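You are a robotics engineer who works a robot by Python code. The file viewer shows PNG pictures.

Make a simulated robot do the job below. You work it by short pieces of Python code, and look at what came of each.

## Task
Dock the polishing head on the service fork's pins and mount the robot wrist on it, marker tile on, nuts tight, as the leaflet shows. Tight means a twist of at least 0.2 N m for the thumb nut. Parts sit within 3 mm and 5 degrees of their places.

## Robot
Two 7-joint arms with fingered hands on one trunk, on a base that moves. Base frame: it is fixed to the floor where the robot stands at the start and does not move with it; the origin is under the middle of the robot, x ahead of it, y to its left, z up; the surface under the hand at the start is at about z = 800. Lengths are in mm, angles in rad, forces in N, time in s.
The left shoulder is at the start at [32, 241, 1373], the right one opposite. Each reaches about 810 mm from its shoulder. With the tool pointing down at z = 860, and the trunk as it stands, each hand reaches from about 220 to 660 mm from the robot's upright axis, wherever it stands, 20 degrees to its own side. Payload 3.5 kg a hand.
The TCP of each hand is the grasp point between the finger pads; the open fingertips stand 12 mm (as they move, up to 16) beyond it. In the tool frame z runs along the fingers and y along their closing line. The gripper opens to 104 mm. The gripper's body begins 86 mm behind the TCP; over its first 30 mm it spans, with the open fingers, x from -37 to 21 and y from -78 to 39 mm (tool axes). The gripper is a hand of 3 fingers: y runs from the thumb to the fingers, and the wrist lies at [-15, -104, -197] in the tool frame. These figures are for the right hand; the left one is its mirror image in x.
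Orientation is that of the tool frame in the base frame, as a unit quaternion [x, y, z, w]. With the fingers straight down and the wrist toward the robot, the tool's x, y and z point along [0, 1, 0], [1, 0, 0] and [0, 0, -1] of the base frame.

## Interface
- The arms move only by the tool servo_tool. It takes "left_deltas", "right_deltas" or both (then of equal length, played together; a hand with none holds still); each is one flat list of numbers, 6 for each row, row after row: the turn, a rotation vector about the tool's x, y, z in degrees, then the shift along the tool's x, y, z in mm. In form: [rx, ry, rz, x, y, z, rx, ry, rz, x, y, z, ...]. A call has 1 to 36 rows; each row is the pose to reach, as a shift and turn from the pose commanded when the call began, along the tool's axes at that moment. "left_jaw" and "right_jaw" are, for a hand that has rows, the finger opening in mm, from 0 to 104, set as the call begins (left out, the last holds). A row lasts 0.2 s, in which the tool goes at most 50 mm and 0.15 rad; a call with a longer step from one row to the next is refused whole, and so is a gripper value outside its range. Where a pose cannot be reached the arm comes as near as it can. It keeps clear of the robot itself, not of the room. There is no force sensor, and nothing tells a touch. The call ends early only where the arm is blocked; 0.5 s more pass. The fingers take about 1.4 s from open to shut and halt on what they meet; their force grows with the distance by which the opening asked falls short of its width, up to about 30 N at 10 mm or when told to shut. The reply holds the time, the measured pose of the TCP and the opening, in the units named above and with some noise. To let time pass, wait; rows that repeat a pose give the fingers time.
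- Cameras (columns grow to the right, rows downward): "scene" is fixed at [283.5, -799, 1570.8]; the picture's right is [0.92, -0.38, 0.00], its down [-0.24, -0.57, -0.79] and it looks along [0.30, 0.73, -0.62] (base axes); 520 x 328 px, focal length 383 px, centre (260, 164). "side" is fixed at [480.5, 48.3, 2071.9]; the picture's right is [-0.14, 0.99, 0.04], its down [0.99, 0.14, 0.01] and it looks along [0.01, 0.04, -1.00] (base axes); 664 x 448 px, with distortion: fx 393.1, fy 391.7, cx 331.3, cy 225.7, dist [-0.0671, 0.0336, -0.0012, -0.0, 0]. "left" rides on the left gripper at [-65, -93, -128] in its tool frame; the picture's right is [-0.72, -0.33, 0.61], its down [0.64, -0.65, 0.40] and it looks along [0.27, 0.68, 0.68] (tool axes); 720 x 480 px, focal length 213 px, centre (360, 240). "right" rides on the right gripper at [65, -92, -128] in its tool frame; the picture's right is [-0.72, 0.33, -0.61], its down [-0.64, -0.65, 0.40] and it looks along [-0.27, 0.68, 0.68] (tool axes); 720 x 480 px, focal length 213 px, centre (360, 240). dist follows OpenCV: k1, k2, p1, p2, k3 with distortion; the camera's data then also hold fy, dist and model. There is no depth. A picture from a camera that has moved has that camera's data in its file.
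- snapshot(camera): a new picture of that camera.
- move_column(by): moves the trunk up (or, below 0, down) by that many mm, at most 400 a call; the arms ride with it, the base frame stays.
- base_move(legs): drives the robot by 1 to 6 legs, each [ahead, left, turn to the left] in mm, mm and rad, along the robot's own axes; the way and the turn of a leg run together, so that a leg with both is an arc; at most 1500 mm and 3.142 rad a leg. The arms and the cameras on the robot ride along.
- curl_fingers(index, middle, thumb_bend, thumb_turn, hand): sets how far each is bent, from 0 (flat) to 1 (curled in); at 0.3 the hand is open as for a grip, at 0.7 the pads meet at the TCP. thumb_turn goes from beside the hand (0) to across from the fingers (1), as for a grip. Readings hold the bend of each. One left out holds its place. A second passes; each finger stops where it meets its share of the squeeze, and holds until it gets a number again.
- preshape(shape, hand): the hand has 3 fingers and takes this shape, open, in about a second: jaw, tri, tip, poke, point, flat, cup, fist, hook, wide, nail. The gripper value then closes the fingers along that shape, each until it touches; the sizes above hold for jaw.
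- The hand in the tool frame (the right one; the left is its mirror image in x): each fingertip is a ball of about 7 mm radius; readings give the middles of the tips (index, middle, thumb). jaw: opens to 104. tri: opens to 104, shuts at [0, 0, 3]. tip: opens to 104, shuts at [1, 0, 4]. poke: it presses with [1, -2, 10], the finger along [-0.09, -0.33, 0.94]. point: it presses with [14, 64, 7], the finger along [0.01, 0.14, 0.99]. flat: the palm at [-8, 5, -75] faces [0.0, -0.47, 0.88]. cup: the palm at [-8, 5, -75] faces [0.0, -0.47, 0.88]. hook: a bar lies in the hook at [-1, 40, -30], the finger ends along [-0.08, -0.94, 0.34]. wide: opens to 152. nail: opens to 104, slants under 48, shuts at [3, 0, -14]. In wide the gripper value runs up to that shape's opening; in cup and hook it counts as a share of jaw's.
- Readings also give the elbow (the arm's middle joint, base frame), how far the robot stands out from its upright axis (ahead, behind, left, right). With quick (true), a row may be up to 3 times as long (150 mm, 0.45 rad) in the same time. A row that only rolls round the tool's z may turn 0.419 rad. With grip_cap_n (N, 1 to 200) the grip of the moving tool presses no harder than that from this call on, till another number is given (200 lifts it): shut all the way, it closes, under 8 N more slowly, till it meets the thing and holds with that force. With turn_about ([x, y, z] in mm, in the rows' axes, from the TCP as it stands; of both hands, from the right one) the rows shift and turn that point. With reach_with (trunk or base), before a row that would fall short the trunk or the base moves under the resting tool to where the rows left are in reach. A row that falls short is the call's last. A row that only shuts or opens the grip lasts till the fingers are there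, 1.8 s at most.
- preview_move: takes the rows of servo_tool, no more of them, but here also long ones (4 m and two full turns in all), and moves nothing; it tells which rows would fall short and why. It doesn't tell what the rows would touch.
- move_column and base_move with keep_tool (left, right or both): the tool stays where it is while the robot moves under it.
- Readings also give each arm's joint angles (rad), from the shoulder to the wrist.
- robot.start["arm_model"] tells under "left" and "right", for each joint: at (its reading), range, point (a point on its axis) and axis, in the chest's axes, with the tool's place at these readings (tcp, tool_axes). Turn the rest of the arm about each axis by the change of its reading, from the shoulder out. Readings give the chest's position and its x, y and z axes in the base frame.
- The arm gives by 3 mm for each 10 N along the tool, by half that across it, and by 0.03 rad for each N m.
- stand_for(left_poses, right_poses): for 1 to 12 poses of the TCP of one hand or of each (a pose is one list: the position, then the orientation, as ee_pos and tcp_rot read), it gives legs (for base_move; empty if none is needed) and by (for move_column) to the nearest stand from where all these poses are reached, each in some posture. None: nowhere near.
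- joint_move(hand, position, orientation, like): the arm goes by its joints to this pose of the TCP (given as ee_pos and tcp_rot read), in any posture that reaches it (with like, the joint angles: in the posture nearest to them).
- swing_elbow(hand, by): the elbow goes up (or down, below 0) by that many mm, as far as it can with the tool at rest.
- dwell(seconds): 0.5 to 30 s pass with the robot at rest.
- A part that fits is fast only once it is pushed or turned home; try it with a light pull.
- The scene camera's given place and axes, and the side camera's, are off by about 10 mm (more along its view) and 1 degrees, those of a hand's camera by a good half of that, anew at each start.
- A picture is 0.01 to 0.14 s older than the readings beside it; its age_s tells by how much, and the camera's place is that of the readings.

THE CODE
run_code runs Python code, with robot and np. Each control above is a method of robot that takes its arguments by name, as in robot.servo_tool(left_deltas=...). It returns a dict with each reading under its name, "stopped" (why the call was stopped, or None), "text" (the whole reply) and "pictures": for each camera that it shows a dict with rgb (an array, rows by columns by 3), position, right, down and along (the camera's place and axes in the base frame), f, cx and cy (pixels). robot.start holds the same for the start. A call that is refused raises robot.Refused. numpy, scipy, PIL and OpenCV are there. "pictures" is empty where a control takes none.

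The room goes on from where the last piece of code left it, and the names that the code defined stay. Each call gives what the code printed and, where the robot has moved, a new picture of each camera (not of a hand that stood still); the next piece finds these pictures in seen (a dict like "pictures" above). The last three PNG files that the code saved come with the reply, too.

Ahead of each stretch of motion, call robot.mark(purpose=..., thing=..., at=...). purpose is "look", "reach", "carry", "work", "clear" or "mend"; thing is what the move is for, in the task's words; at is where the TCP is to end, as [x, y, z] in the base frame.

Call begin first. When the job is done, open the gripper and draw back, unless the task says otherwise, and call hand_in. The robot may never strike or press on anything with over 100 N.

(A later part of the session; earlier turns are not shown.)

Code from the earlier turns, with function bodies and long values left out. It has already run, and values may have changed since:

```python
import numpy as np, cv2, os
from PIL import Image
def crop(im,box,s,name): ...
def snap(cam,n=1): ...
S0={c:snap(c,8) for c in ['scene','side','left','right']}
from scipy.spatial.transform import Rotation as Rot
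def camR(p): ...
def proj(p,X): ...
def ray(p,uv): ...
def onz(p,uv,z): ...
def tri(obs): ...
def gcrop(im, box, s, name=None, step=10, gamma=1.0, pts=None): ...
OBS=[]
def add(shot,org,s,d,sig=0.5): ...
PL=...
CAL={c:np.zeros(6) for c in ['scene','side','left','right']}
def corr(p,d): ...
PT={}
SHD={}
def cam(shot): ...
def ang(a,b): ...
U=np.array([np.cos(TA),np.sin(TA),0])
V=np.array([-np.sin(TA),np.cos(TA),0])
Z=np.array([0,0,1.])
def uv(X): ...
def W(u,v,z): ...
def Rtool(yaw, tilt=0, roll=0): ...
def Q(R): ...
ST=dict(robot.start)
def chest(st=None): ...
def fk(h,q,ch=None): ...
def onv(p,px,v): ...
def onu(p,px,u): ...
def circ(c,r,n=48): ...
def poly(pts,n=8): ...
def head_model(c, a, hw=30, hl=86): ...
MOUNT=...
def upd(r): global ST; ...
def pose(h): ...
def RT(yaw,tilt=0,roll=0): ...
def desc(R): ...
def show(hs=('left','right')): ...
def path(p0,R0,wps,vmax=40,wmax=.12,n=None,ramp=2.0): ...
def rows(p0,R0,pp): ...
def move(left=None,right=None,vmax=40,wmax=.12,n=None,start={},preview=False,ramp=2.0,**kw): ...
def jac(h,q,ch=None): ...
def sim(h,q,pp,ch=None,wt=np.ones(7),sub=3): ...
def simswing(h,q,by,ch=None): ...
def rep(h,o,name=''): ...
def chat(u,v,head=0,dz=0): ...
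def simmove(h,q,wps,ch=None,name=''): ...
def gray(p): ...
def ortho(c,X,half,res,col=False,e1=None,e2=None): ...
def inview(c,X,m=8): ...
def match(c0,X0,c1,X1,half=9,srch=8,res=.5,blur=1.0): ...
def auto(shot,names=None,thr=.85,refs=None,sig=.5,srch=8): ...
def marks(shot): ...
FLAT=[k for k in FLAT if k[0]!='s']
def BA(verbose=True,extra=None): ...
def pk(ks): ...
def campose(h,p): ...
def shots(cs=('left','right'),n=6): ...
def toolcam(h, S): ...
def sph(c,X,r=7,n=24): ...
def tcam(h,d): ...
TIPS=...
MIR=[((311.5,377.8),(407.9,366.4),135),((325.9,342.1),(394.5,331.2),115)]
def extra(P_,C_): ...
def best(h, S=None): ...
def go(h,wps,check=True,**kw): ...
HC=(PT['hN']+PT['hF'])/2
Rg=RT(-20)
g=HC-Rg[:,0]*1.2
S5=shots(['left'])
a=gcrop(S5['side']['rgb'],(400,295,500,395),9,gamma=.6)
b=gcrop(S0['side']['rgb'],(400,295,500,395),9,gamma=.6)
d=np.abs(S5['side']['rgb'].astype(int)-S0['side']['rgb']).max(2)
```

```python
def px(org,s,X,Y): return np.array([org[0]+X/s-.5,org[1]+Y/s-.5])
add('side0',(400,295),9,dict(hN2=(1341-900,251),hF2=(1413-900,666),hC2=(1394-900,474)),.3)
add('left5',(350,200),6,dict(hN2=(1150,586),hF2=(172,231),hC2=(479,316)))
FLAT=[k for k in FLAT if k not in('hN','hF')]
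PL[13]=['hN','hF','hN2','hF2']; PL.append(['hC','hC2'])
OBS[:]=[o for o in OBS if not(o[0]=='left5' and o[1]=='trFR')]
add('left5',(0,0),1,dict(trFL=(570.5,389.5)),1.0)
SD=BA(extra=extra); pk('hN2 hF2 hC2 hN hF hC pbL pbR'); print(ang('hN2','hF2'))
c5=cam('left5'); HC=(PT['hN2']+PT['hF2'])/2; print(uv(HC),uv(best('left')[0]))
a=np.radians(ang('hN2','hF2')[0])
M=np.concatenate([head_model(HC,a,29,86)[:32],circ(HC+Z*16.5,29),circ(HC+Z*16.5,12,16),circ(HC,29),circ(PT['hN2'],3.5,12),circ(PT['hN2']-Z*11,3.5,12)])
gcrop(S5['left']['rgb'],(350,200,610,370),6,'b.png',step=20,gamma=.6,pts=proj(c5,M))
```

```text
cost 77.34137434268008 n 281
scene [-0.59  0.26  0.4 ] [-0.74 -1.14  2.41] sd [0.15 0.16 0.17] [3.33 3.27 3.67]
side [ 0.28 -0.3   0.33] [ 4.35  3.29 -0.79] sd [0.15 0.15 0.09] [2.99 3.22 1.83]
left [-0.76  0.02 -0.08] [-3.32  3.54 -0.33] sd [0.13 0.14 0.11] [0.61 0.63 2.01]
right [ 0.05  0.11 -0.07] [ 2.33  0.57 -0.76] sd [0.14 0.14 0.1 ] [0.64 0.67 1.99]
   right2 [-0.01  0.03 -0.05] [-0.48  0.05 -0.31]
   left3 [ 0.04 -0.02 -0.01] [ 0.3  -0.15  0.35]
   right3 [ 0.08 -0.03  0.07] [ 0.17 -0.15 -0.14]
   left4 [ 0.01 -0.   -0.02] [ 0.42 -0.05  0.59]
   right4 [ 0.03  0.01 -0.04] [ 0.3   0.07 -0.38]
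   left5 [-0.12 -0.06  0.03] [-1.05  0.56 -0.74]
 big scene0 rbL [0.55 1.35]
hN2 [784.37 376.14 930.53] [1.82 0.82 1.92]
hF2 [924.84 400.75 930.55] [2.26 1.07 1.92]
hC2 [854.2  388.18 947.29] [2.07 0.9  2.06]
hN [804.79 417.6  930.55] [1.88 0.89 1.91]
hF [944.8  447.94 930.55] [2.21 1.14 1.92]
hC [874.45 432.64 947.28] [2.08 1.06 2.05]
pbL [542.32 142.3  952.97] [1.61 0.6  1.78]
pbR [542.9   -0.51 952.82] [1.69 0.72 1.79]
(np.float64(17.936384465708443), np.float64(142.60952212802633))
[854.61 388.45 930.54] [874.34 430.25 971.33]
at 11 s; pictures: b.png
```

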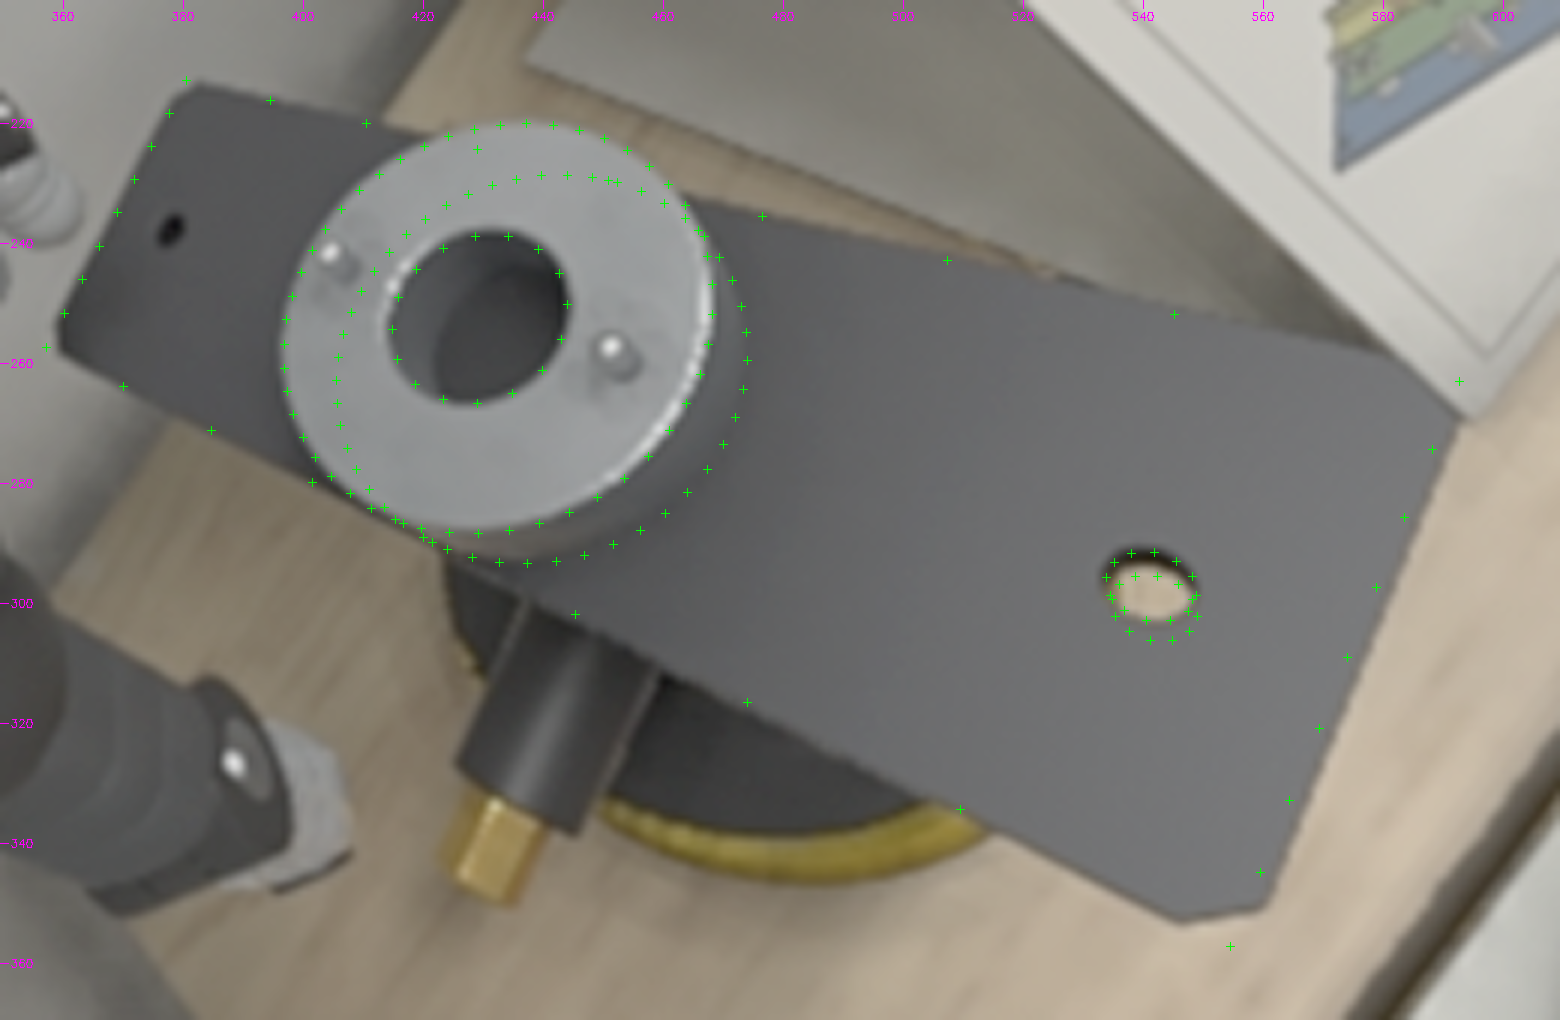

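```python
Rg=RT(-38); g=HC-Rg[:,0]*1.2
p0=best('left')[0]
robot.mark(purpose='reach',thing='polishing head',at=(g+Z*13).tolist())
r=go('left',[((p0+g)/2*[1,1,0]+Z*980,RT(-30)),(g+Z*42,Rg)],vmax=20,wmax=.1)
S6=shots(['left'])
c=cam('left6')
M=np.concatenate([head_model(HC,a,29,86)[:32],circ(HC+Z*16.5,29),circ(HC+Z*16.5,12,16),circ(HC,29),circ(PT['hN2'],3.5,12)])
gcrop(S6['left']['rgb'],(310,180,570,380),6,'b.png',step=20,gamma=.6,pts=proj(c,M))
```

```text
sim elbow vmax 451 zmin 1085 end elbow [ 515.  447. 1085.] wrist vmax 479 q [ 1.05  0.68 -0.25  1.08  1.04 -1.43 -0.61] margin [1.89 1.08 2.32 1.   1.83 0.57 2.39]
left uvz [853.83 387.44 973.5 ] yaw,tilt,roll [-38.35  -0.16   0.04] w 79.2 elbow [ 514.61  446.22 1083.7 ] q [1.051, 0.677, -0.244, 1.079, 1.038, -1.435, -0.618]
t 12.3 base [173.4, 90.6, 0.002] chest [219.9, 90.1, 1209.2] [0.9921, 0.0, -0.1251]
shots 6
at 12 s; pictures: scene, left, side, b.png
```

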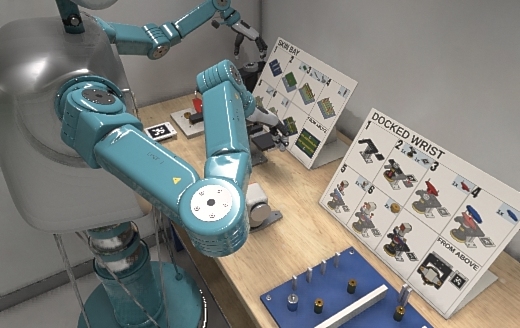

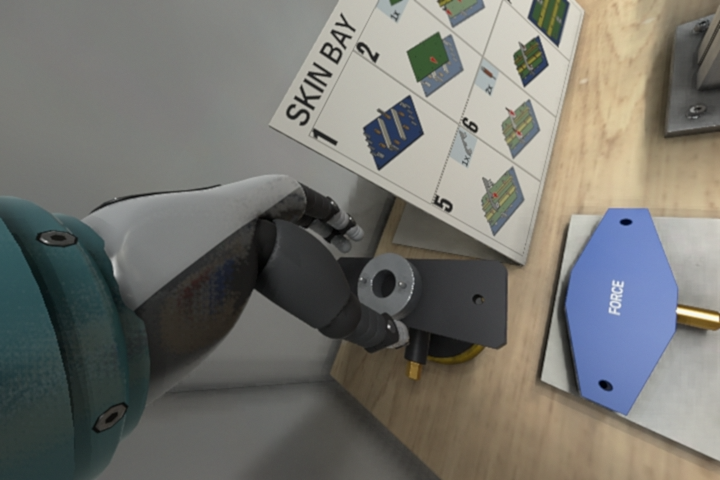

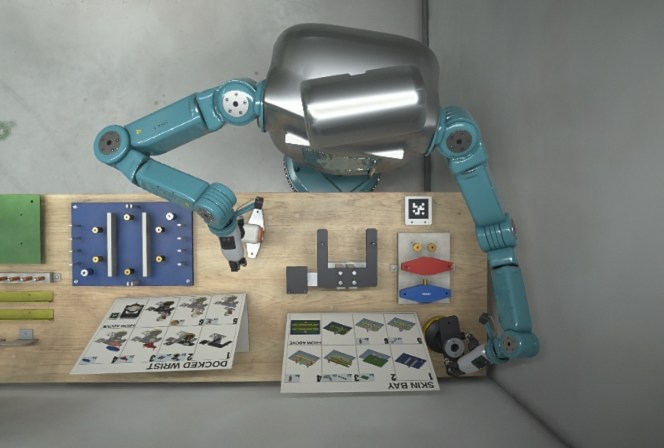

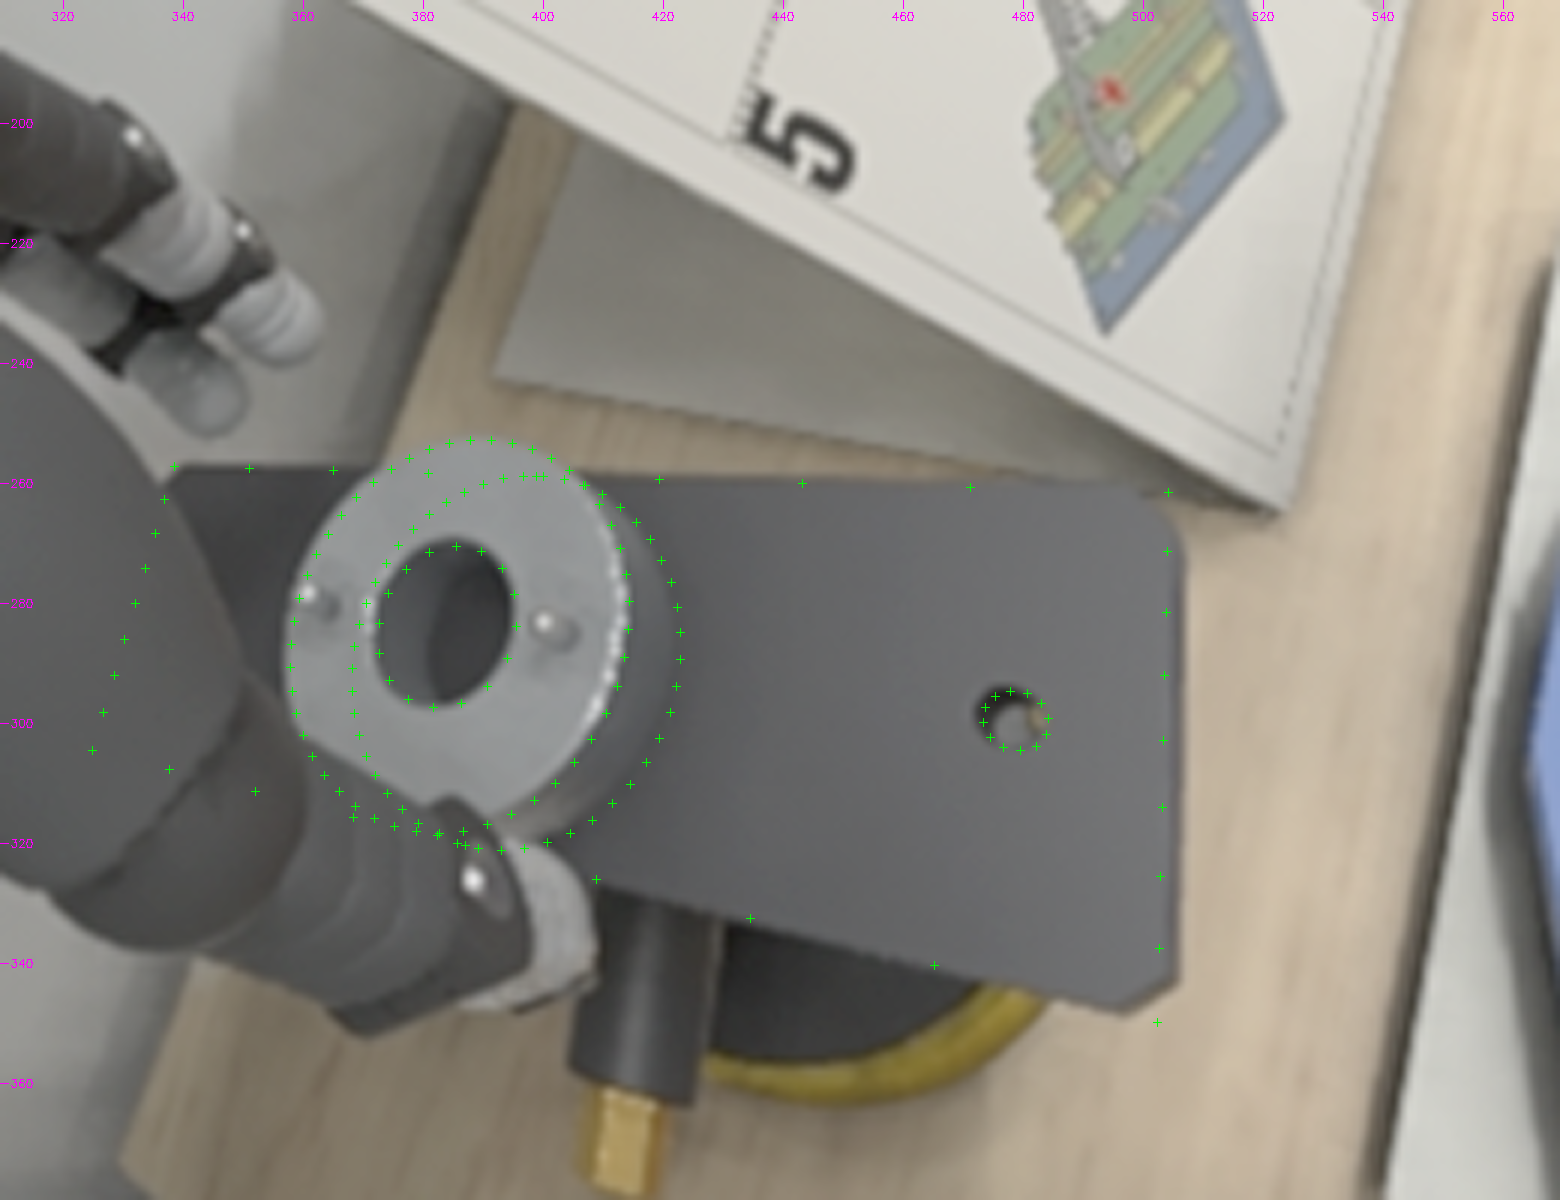

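```python
add('left6',(310,180),6,dict(hN2=(1012,719),hC2=(443,624)))
auto('left6',['blL','blR'])
SD=BA(False,extra=extra); HC=(PT['hN2']+PT['hF2'])/2; print(uv(HC),SHD['left6'])
g=HC-Rg[:,0]*1.2+Z*12.8
r=go('left',[(g,Rg)],vmax=12)
def grip(h,w,n=1,**kw):
    r=upd(robot.servo_tool(**{h+'_deltas':[0.]*(6*n),h+'_jaw':w},**kw)); print('width',ST[h+'_gripper_width'],ST[h+'_fingertips'],ST[h+'_bend']); return r
r=grip('left',0); show(['left'])
S7=shots(['left'])
gcrop(S7['left']['rgb'],(310,180,570,380),6,'b.png',step=20,gamma=.6)
```

```text
left6 {'blL': ([0.9, 0.2], 0.99), 'blR': ([0.6, 0.1], 1.0)}
[854.92 388.45 930.26] [-0.    0.   -0.    0.08 -0.08 -0.23]
sim elbow vmax 446 zmin 1073 end elbow [ 510.  444. 1073.] wrist vmax 464 q [ 1.    0.66 -0.24  1.06  1.03 -1.38 -0.64] margin [1.94 1.07 2.32 1.02 1.83 0.6  2.36]
left uvz [854.55 387.54 942.1 ] yaw,tilt,roll [-37.84   0.16  -0.04] w 79.2 elbow [ 510.84  445.95 1074.5 ] q [1.002, 0.665, -0.243, 1.056, 1.031, -1.379, -0.641]
t 13.6 base [173.4, 90.6, 0.002] chest [219.9, 90.1, 1209.2] [0.9921, 0.0, -0.1251]
width 47.6 [[-7.0, 35.6, 3.5], [12.0, 35.4, 4.3], [0.0, -29.4, 2.8]] [0.49, 0.48, 0.55, 1.0]
left uvz [854.48 387.05 942.2 ] yaw,tilt,roll [-37.84   0.16  -0.04] w 47.6 elbow [ 510.84  445.95 1074.5 ] q [1.0, 0.665, -0.241, 1.058, 1.031, -1.377, -0.641]
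t 16.0 base [173.4, 90.6, 0.002] chest [219.8, 90.0, 1209.2] [0.9922, 0.0, -0.125]
shots 7
at 16 s; pictures: scene, left, side, b.png
```

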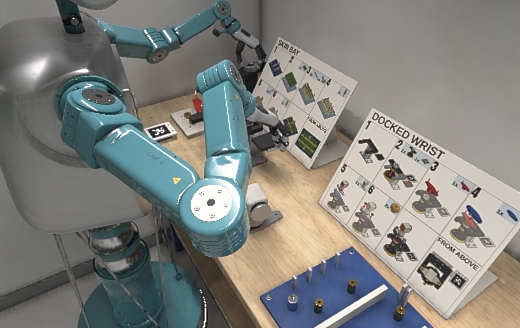

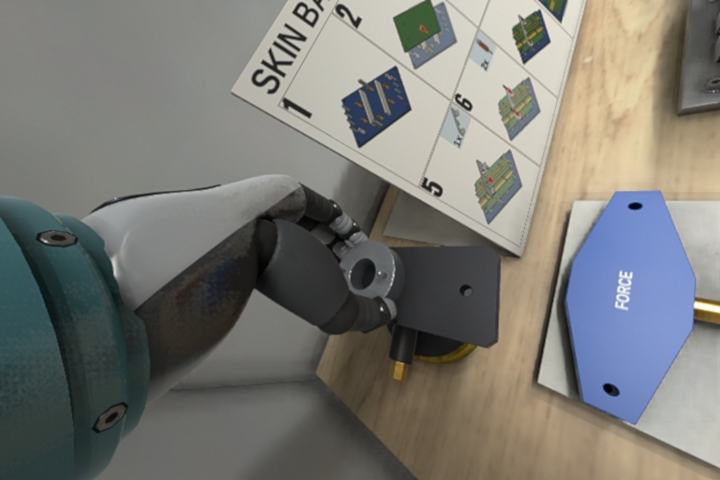

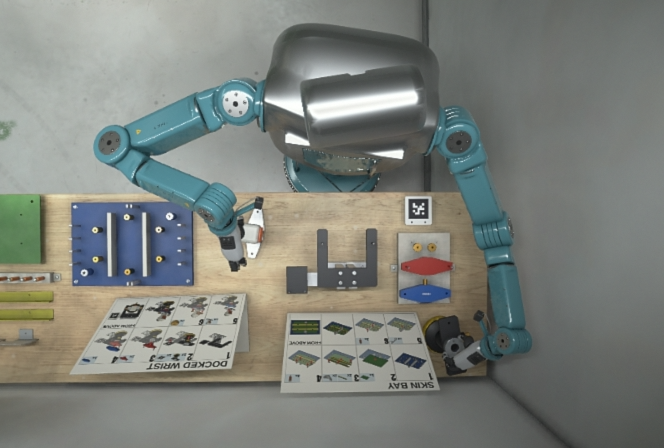

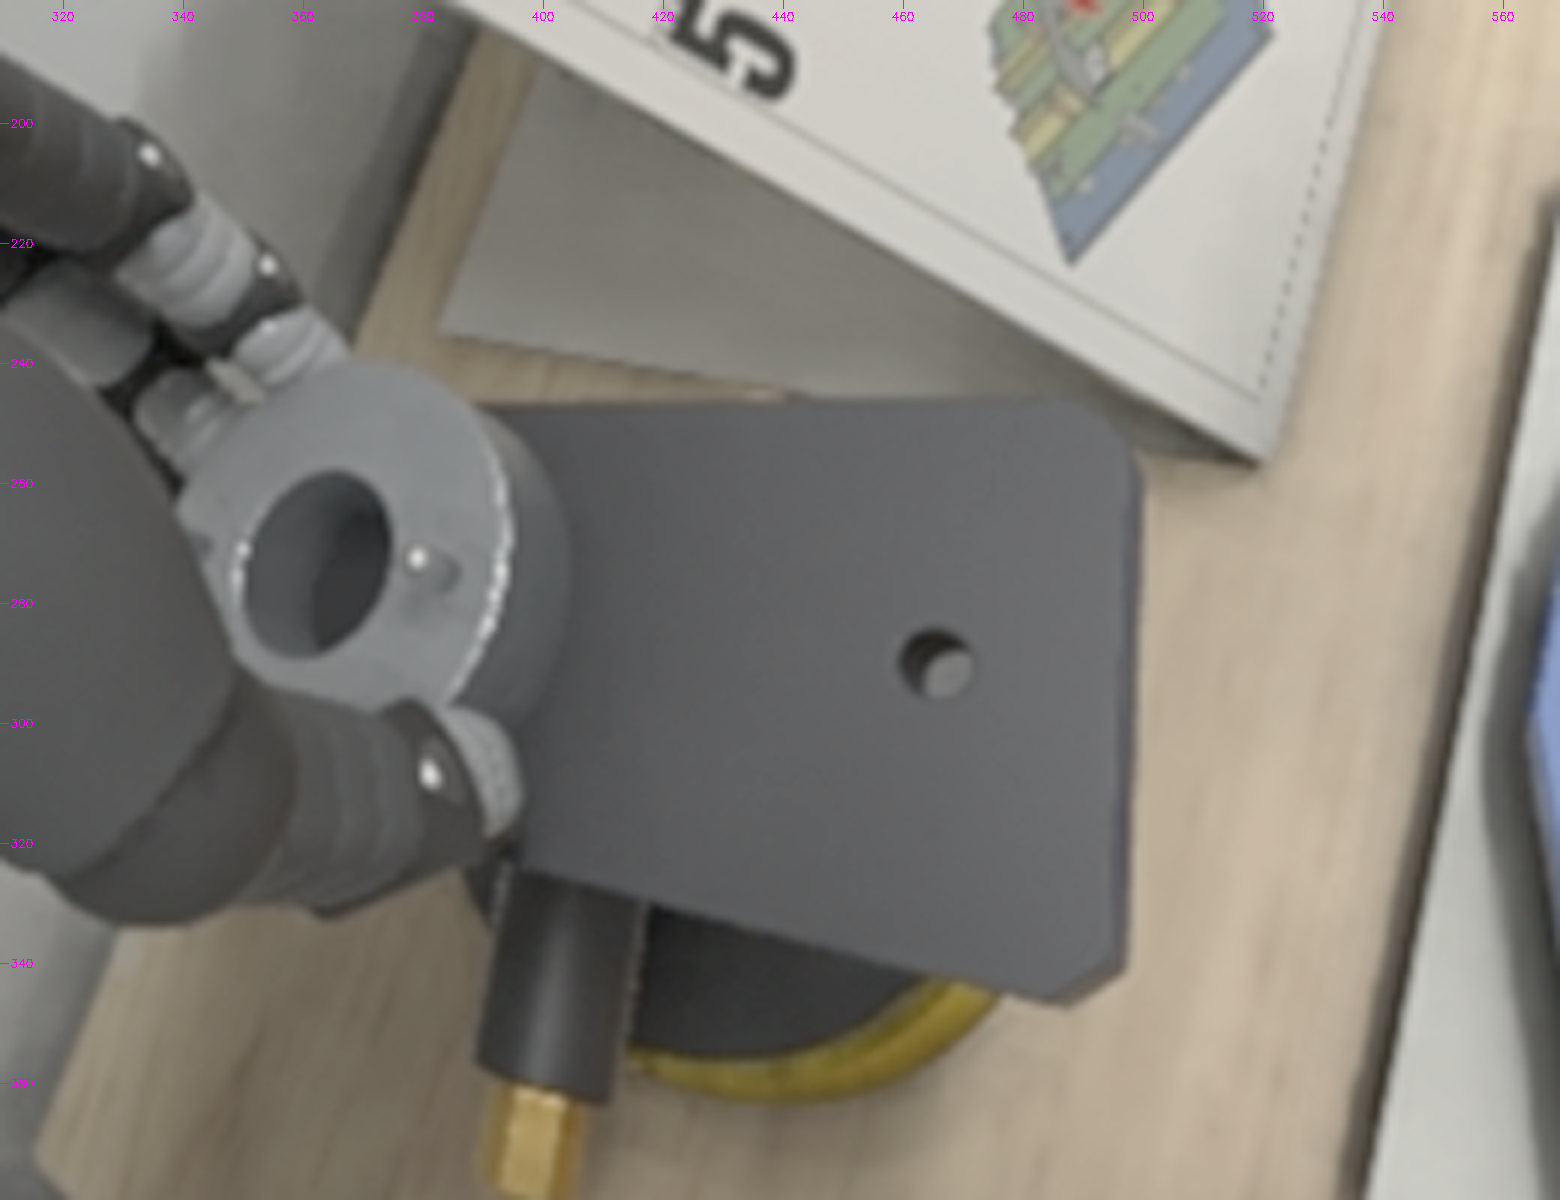

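```python
robot.mark(purpose='carry',thing='polishing head',at=W(542.6,71,976).tolist())
p,R=best('left')
r=go('left',[(p+Z*25,R),(p+Z*60-U*10+V*5,R)],vmax=14)
print(ST['left_fingertips'])
S8=shots(['left'])
gcrop(S8['left']['rgb'],(310,180,570,380),6,'b.png',step=20,gamma=.6)
```

```text
sim elbow vmax 455 zmin 1076 end elbow [ 513.  455. 1093.] wrist vmax 468 q [ 1.07  0.71 -0.23  1.15  1.05 -1.51 -0.56] margin [1.9  1.07 2.32 1.03 1.81 0.5  2.37]
left uvz [ 843.65  392.61 1002.3 ] yaw,tilt,roll [-37.74   0.27  -0.24] w 45.6 elbow [ 511.31  453.65 1091.8 ] q [1.068, 0.71, -0.232, 1.154, 1.047, -1.515, -0.557]
t 18.4 base [173.4, 90.6, 0.002] chest [219.6, 90.6, 1208.1] [0.992, -0.0001, -0.1259]
[[-7.0, 35.6, 3.5], [12.0, 35.4, 4.3], [0.0, -29.4, 2.8]]
shots 8
at 18 s; pictures: scene, left, side, b.png
```

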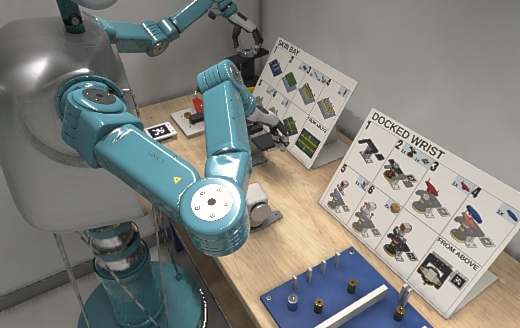

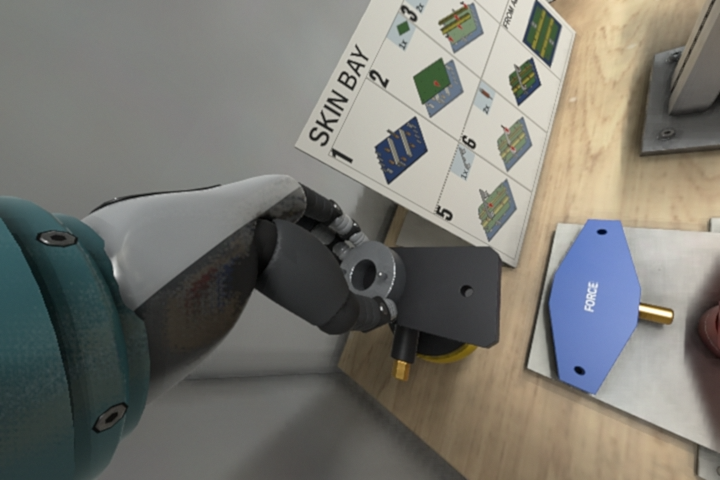

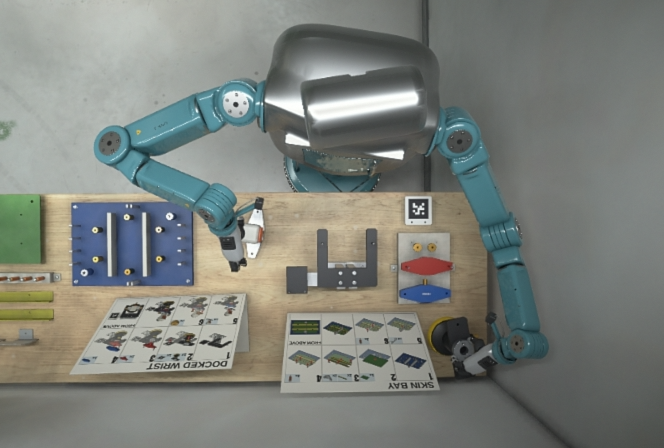

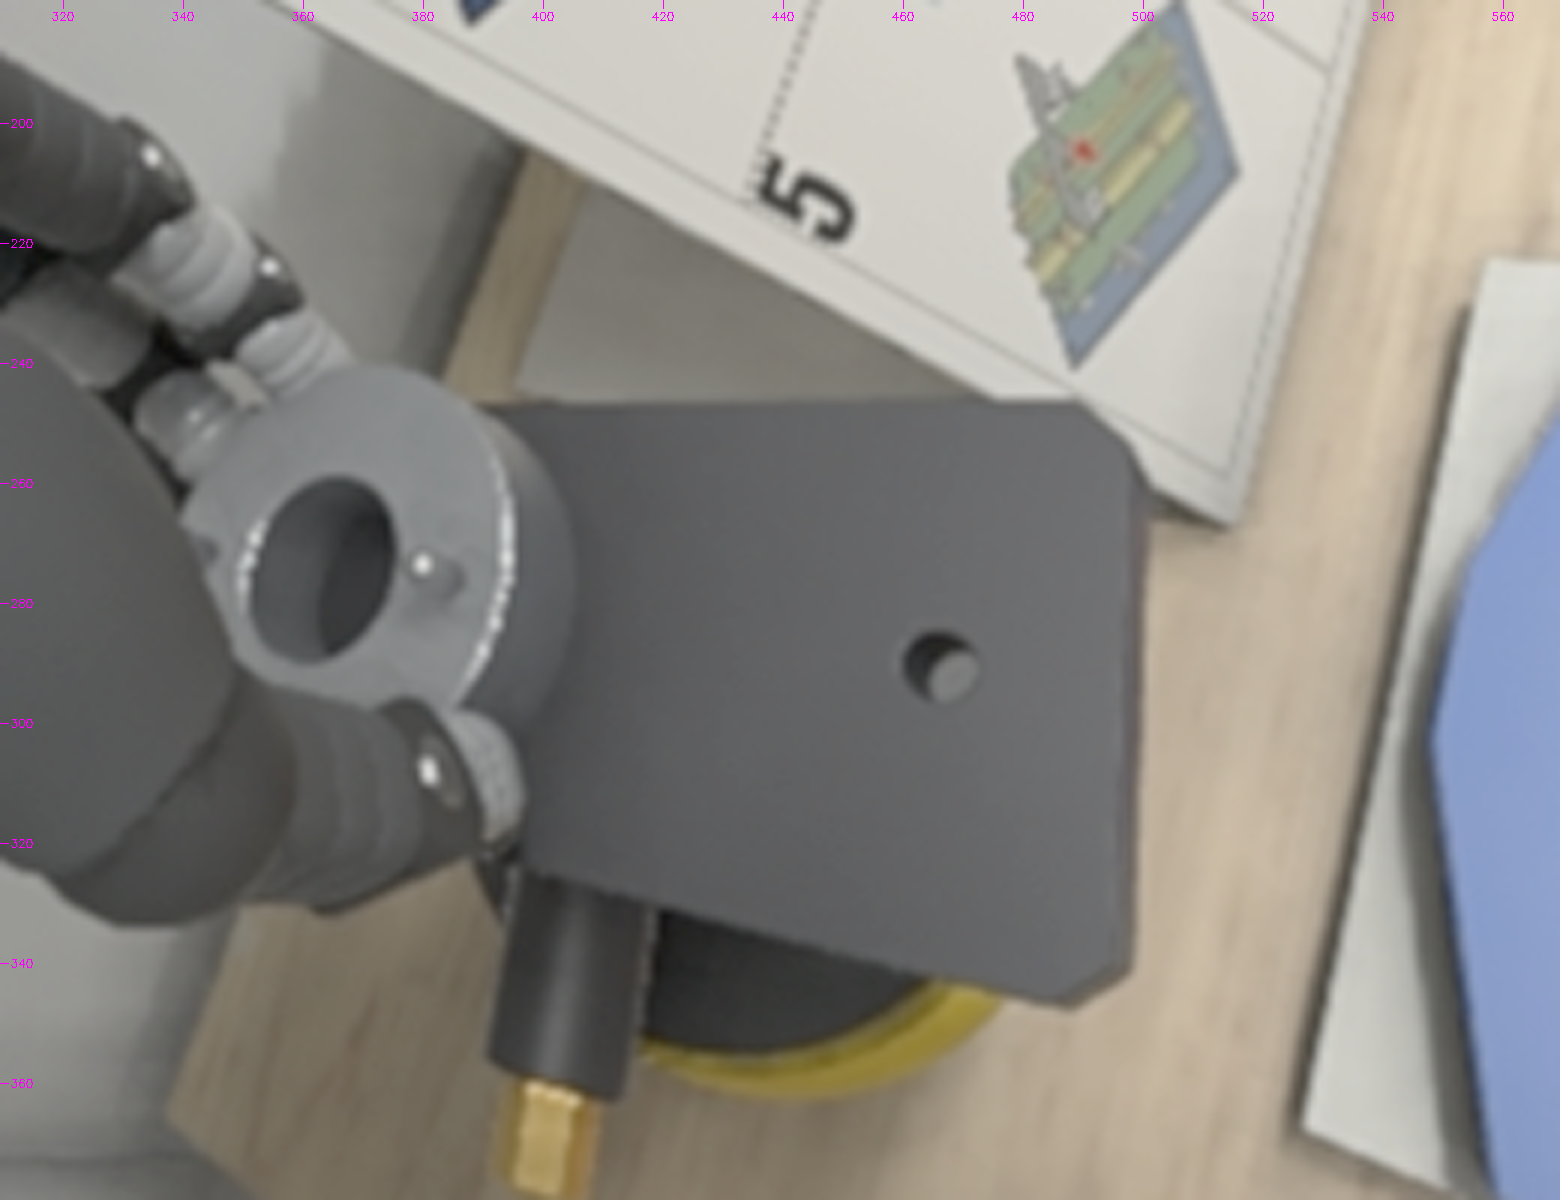

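```python
def chat(u,v,head=0,dz=0):
    k=-dz/170; Rz=Rot.from_euler('z',head,degrees=True).as_matrix()
    return W(u,v,0)+Rz@np.array([12+34.7*k,0,1376+dz]),Rz@Rot.from_euler('y',.032+.093*k).as_matrix()
for st2 in [(90,-30,0,-70),(100,-50,0,-50),(110,-60,0,-20)]:
    print('---',st2)
    q=ST['left_joint angles']; p,R=best('left'); ch=chat(184,65,0,st2[3])
    q=sim('left',q,[(p+Z*(170+st2[3]),R)],ch)[0][0]
    ch=chat(*st2); print(uv(fk('left',q,ch)[0]),uv(fk('left',q,ch)[2][3]))
    q=simmove('left',q,[(W(520,240,1140),RT(5)),(W(445,130,1110),RT(30)),(W(450,71,1030),RT(42))],ch,'carry')
    q=simmove('left',q,[(W(542,71,1015),RT(42)),(W(542,71,976),RT(42))],ch,'dock')
    q=simmove('left',q,[(W(544,69,1040),RT(42)),(W(450,250,1000),RT(10)),(W(440,309,830),RT(0))],ch,'tile')
    q=simmove('left',q,[(W(440,307,1000),RT(0)),(W(640,-75,1050),RT(0)),(W(644,-75,955),RT(0))],ch,'tile put')
    q=simmove('left',q,[(W(644,-75,1030),RT(0)),(W(625,327,1000),RT(0)),(W(625,327,855),RT(0))],ch,'red')
    q=simmove('left',q,[(W(625,327,1050),RT(0)),(W(542,71,1060),RT(0)),(W(542,71,1010),RT(0))],ch,'red put')
    q=simmove('left',q,[(W(542,71,1070),RT(0)),(W(714,327,1000),RT(0)),(W(714,327,838),RT(0))],ch,'blue')
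```

```text
--- (90, -30, 0, -70)
[ 749.55  297.37 1102.4 ] [ 415.2   348.74 1206.16]
carry elbow vmax 428 zmin 1078 end elbow [ 365.  249. 1078.] wrist vmax 372 q [ 0.71  0.33 -1.03  2.34  0.11 -2.55  1.81] margin [ 1.63  0.73  1.53 -0.13  1.83 -0.68  1.2 ]
dock elbow vmax 266 zmin 1081 end elbow [ 371.  266. 1088.] wrist vmax 12 q [ 0.74  0.39 -1.    1.98  0.13 -2.17  1.73] margin [ 1.87  0.74  1.55  0.2   2.69 -0.52  1.21]
tile elbow vmax 498 zmin 1091 end elbow [ 215.  489. 1219.] wrist vmax 324 q [-0.09  1.36 -0.85  2.07 -0.15 -0.73  1.66] margin [ 1.06  0.77  1.58 -0.1   2.44 -0.32  1.28]
tile put elbow vmax 498 zmin 1228 end elbow [ 467.  150. 1323.] wrist vmax 324 q [-1.38  3.1   0.83  1.42  1.04 -0.92  1.9 ] margin [-0.22 -0.54  1.66 -0.05  1.69  0.93  0.96]
red elbow vmax 447 zmin 1272 end elbow [ 369.  427. 1272.] wrist vmax 342 q [-1.57  2.1   0.72  1.55  0.29 -0.41  1.8 ] margin [-0.41 -0.53  1.67  0.54  1.69  1.03  1.11]
red put elbow vmax 449 zmin 1280 end elbow [ 443.  295. 1394.] wrist vmax 342 q [-1.09  2.63  0.71  2.23  0.75 -1.1   2.16] margin [-0.37 -0.07  1.83  0.23  1.81  0.91  0.84]
blue elbow vmax 398 zmin 1243 end elbow [ 422.  356. 1243.] wrist vmax 342 q [-1.67  2.41  0.67  1.01  0.89 -0.13  1.41] margin [-0.52 -0.06  1.83  0.24  1.51  0.91  0.85]
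--- (100, -50, 0, -50)
[ 759.55  277.37 1122.4 ] [ 424.21  326.31 1229.65]
carry elbow vmax 417 zmin 1086 end elbow [ 347.  253. 1086.] wrist vmax 353 q [ 0.6   0.4  -1.01  2.38  0.03 -2.49  1.76] margin [ 1.45  0.8   1.56 -0.17  1.83 -0.6   1.25]
dock elbow vmax 263 zmin 1088 end elbow [ 356.  263. 1095.] wrist vmax 12 q [ 0.63  0.43 -0.95  2.01  0.07 -2.11  1.69] margin [ 1.76  0.8   1.57  0.16  2.76 -0.46  1.26]
tile elbow vmax 479 zmin 1098 end elbow [ 213.  469. 1233.] wrist vmax 324 q [-0.19  1.34 -0.79  1.98 -0.22 -0.65  1.71] margin [ 0.95  0.81  1.62 -0.06  2.5  -0.27  1.21]
tile put elbow vmax 479 zmin 1243 end elbow [ 476.  149. 1328.] wrist vmax 324 q [-1.44  3.04  0.85  1.46  0.93 -0.94  1.94] margin [-0.29 -0.48  1.65 -0.01  1.79  0.91  0.96]
red elbow vmax 436 zmin 1276 end elbow [ 367.  411. 1276.] wrist vmax 342 q [-1.69  2.08  0.8   1.48  0.21 -0.35  1.83] margin [-0.54 -0.47  1.66  0.54  1.8   1.01  1.08]
red put elbow vmax 439 zmin 1284 end elbow [ 448.  297. 1391.] wrist vmax 342 q [-1.17  2.55  0.7   2.25  0.64 -1.13  2.15] margin [-0.49  0.01  1.8   0.2   1.86  0.88  0.85]
blue elbow vmax 392 zmin 1245 end elbow [ 424.  335. 1245.] wrist vmax 342 q [-1.76  2.42  0.68  0.91  0.93 -0.05  1.37] margin [-0.61  0.02  1.84  0.21  1.55  0.88  0.86]
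--- (110, -60, 0, -20)
[ 769.55  267.37 1152.4 ] [ 432.76  312.48 1265.28]
carry elbow vmax 410 zmin 1094 end elbow [ 310.  253. 1094.] wrist vmax 343 q [ 0.41  0.4  -0.94  2.36 -0.15 -2.37  1.63] margin [ 1.26  0.81  1.62 -0.19  1.84 -0.48  1.37]
dock elbow vmax 253 zmin 1095 end elbow [ 327.  251. 1102.] wrist vmax 12 q [ 0.47  0.4  -0.86  1.98 -0.08 -2.02  1.6 ] margin [ 1.57  0.8   1.64  0.18  2.72 -0.35  1.38]
tile elbow vmax 470 zmin 1104 end elbow [ 186.  448. 1228.] wrist vmax 324 q [-0.39  1.18 -0.55  1.86 -0.21 -0.56  1.53] margin [ 0.66  0.79  1.71 -0.01  2.62 -0.18  1.17]
tile put elbow vmax 470 zmin 1238 end elbow [ 477.  116. 1360.] wrist vmax 324 q [-1.44  3.13  0.66  1.44  0.93 -0.81  2.09] margin [-0.28 -0.57  1.85  0.05  1.79  1.01  0.7 ]
red elbow vmax 408 zmin 1289 end elbow [ 380.  390. 1289.] wrist vmax 342 q [-1.79  2.14  0.77  1.36 -0.03 -0.31  2.12] margin [-0.63 -0.56  1.8   0.57  1.8   1.16  0.89]
red put elbow vmax 411 zmin 1298 end elbow [ 459.  271. 1416.] wrist vmax 342 q [-1.21  2.62  0.58  2.22  0.53 -1.08  2.29] margin [-0.58 -0.06  1.84  0.22  2.22  0.93  0.71]
blue elbow vmax 360 zmin 1243 end elbow [ 425.  310. 1243.] wrist vmax 342 q [-1.9   2.49  0.67  0.73  0.66  0.04  1.71] margin [-0.75 -0.05  1.9   0.22  2.08  0.93  0.73]
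at 18 s; pictures: none, as the robot has not moved
```

```python
for st2 in [(30,-20,0,0),(30,-20,0,-60),(10,-40,0,0),(40,-40,0,40),(30,-40,8,0)]:
    print('---',st2)
    q=ST['left_joint angles']; p,R=best('left'); ch=chat(184,65,0,st2[3])
    q=sim('left',q,[(p+Z*(170+st2[3]),R)],ch)[0][0]
    ch=chat(*st2); print(uv(fk('left',q,ch)[0]),uv(fk('left',q,ch)[2][3]))
    q=simmove('left',q,[(W(500,190,1140),RT(0)),(W(455,90,1090),RT(18)),(W(460,71,1030),RT(28))],ch,'carry')
    q=simmove('left',q,[(W(542,71,1015),RT(42)),(W(542,71,976),RT(42))],ch,'dock')
    q=simmove('left',q,[(W(544,69,1020),RT(42)),(W(470,250,980),RT(10)),(W(440,309,830),RT(0))],ch,'tile')
    q=simmove('left',q,[(W(450,307,900),RT(0)),(W(455,100,1020),RT(0)),(W(640,-75,1000),RT(0)),(W(644,-75,955),RT(0))],ch,'tile put')
```

```text
--- (30, -20, 0, 0)
[ 689.55  307.37 1172.4 ] [ 351.81  349.78 1289.35]
carry elbow vmax 404 zmin 1115 end elbow [ 242.  263. 1115.] wrist vmax 379 q [ 0.45  0.3  -0.8   2.04 -0.14 -2.    1.3 ] margin [ 1.6   0.7   1.77  0.21  1.86 -0.07  1.7 ]
dock elbow vmax 258 zmin 1116 end elbow [ 269.  217. 1128.] wrist vmax 33 q [ 0.57  0.16 -0.74  1.53 -0.19 -1.8   1.45] margin [1.62 0.56 1.78 0.5  2.67 0.01 1.55]
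tile elbow vmax 458 zmin 1127 end elbow [ 123.  436. 1171.] wrist vmax 324 q [-0.11  0.88 -0.51  1.64  0.15 -0.62  0.96] margin [1.03 0.55 1.83 0.4  2.59 0.11 1.56]
tile put elbow vmax 467 zmin 1126 end elbow [ 328.  115. 1209.] wrist vmax 324 q [ 0.94 -0.15 -0.84  0.66  0.05 -1.01  0.92] margin [1.03 0.25 1.73 0.28 2.55 0.36 2.01]
--- (30, -20, 0, -60)
[ 689.55  307.37 1112.4 ] [ 354.7   357.53 1217.88]
carry elbow vmax 406 zmin 1085 end elbow [ 297.  268. 1085.] wrist vmax 379 q [ 0.67  0.35 -0.87  2.18  0.04 -2.22  1.39] margin [ 1.81  0.75  1.7   0.13  1.85 -0.28  1.61]
dock elbow vmax 265 zmin 1087 end elbow [ 309.  237. 1090.] wrist vmax 33 q [ 0.72  0.25 -0.83  1.71 -0.03 -2.01  1.51] margin [ 1.83  0.64  1.71  0.37  2.83 -0.21  1.49]
tile elbow vmax 486 zmin 1093 end elbow [ 137.  471. 1160.] wrist vmax 324 q [-0.14  1.09 -0.5   1.9   0.18 -0.74  1.11] margin [ 1.01  0.63  1.74  0.23  2.45 -0.09  1.5 ]
tile put elbow vmax 493 zmin 1092 end elbow [ 351.  147. 1147.] wrist vmax 324 q [ 0.99 -0.03 -0.91  1.01  0.16 -1.27  0.95] margin [1.01 0.37 1.66 0.12 2.43 0.16 1.86]
--- (10, -40, 0, 0)
[ 669.55  287.37 1172.4 ] [ 331.81  329.78 1289.35]
carry elbow vmax 384 zmin 1118 end elbow [ 224.  254. 1118.] wrist vmax 359 q [ 0.45  0.33 -0.73  2.02 -0.11 -1.95  1.26] margin [ 1.61  0.73  1.83  0.26  1.86 -0.01  1.75]
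dock elbow vmax 249 zmin 1120 end elbow [ 255.  205. 1132.] wrist vmax 33 q [ 0.59  0.18 -0.69  1.49 -0.17 -1.75  1.41] margin [1.62 0.58 1.84 0.53 2.69 0.06 1.59]
tile elbow vmax 435 zmin 1131 end elbow [ 110.  412. 1168.] wrist vmax 324 q [-0.07  0.86 -0.47  1.56  0.27 -0.58  0.81] margin [1.06 0.58 1.88 0.48 2.52 0.16 1.61]
tile put elbow vmax 445 zmin 1132 end elbow [ 317.   94. 1222.] wrist vmax 324 q [ 0.99 -0.15 -0.8   0.54  0.09 -0.93  0.86] margin [1.06 0.25 1.76 0.33 2.46 0.41 2.07]
--- (40, -40, 0, 40)
[ 699.55  287.37 1212.4 ] [ 360.    323.97 1338.45]
carry elbow vmax 392 zmin 1139 end elbow [ 206.  251. 1139.] wrist vmax 360 q [ 0.28  0.3  -0.71  2.   -0.23 -1.85  1.24] margin [1.43 0.7  1.85 0.23 1.87 0.08 1.76]
dock elbow vmax 246 zmin 1140 end elbow [ 246.  199. 1152.] wrist vmax 33 q [ 0.44  0.14 -0.65  1.47 -0.28 -1.67  1.41] margin [1.45 0.54 1.86 0.54 2.58 0.16 1.59]
tile elbow vmax 427 zmin 1151 end elbow [ 122.  398. 1192.] wrist vmax 324 q [-0.12  0.79 -0.48  1.44  0.17 -0.48  0.85] margin [0.98 0.54 1.92 0.5  2.58 0.24 1.6 ]
tile put elbow vmax 438 zmin 1152 end elbow [ 323.   94. 1242.] wrist vmax 324 q [ 0.88 -0.16 -0.77  0.53 -0.02 -0.87  0.91] margin [0.99 0.24 1.79 0.36 2.58 0.5  2.07]
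--- (30, -40, 8, 0)
[ 637.57  375.97 1172.4 ] [ 297.22  370.97 1289.35]
carry elbow vmax 390 zmin 1117 end elbow [ 213.  246. 1117.] wrist vmax 432 q [ 0.5   0.22 -0.83  1.96 -0.14 -1.92  1.21] margin [1.65 0.62 1.74 0.32 1.86 0.01 1.79]
dock elbow vmax 242 zmin 1119 end elbow [ 247.  197. 1136.] wrist vmax 33 q [ 0.62  0.06 -0.78  1.41 -0.2  -1.71  1.38] margin [1.66 0.46 1.74 0.59 2.66 0.09 1.62]
tile elbow vmax 423 zmin 1129 end elbow [  99.  404. 1154.] wrist vmax 324 q [ 0.09  0.79 -0.6   1.52  0.31 -0.61  0.68] margin [1.24 0.45 1.79 0.52 2.52 0.19 1.63]
tile put elbow vmax 433 zmin 1127 end elbow [ 308.   74. 1251.] wrist vmax 324 q [ 1.07 -0.36 -0.9   0.28  0.13 -0.8   0.85] margin [ 1.25 -0.03  1.67  0.06  2.45  0.42  2.12]
at 18 s; pictures: none, as the robot has not moved
```

```python
r=upd(robot.move_column(by=190)); show(); print(ST['left_fingertips'])
p=uv(pose('left')[0])
if p[2]>1150 and not r['stopped']:
    b=W(-149,-95,0)
    r=upd(robot.base_move(legs=[[float(b[0]),float(b[1]),0.0]])); show()
S9=shots()
gcrop(S9['left']['rgb'],(310,180,570,380),6,'b.png',step=20,gamma=.6)
```

```text
left uvz [ 843.62  392.41 1190.6 ] yaw,tilt,roll [-37.84   0.07  -0.36] w 45.4 elbow [ 506.96  427.71 1304.5 ] q [1.122, 0.602, -0.23, 0.883, 0.946, -1.475, -0.684]
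right uvz [ 536.44 -216.16 1224.9 ] yaw,tilt,roll [-0.45  4.21  0.12] w 103.7 elbow [ 303.5  -440.83 1316.2 ] q [1.007, 1.011, -0.745, 2.374, 1.066, -1.696, 0.962]
t 21.3 base [173.5, 90.6, 0.002] chest [185.1, 90.8, 1394.6] [0.9996, -0.0001, -0.0267]
[[-7.0, 34.1, 4.8], [10.9, 34.9, 3.3], [-1.1, -29.7, 3.2]]
left uvz [ 694.68  299.03 1191.4 ] yaw,tilt,roll [-37.74   0.13  -0.45] w 45.4 elbow [ 356.8   333.59 1304.1 ] q [1.127, 0.6, -0.234, 0.876, 0.944, -1.477, -0.686]
right uvz [ 387.83 -308.58 1225.9 ] yaw,tilt,roll [-0.21  4.14  0.04] w 103.7 elbow [ 156.84 -535.94 1313.4 ] q [1.009, 1.012, -0.744, 2.374, 1.068, -1.696, 0.962]
t 23.4 base [45.6, -23.4, -0.001] chest [50.5, -22.7, 1395.6] [0.9996, 0.0013, -0.0269]
shots 9
at 23 s; pictures: scene, right, left, side, b.png
```

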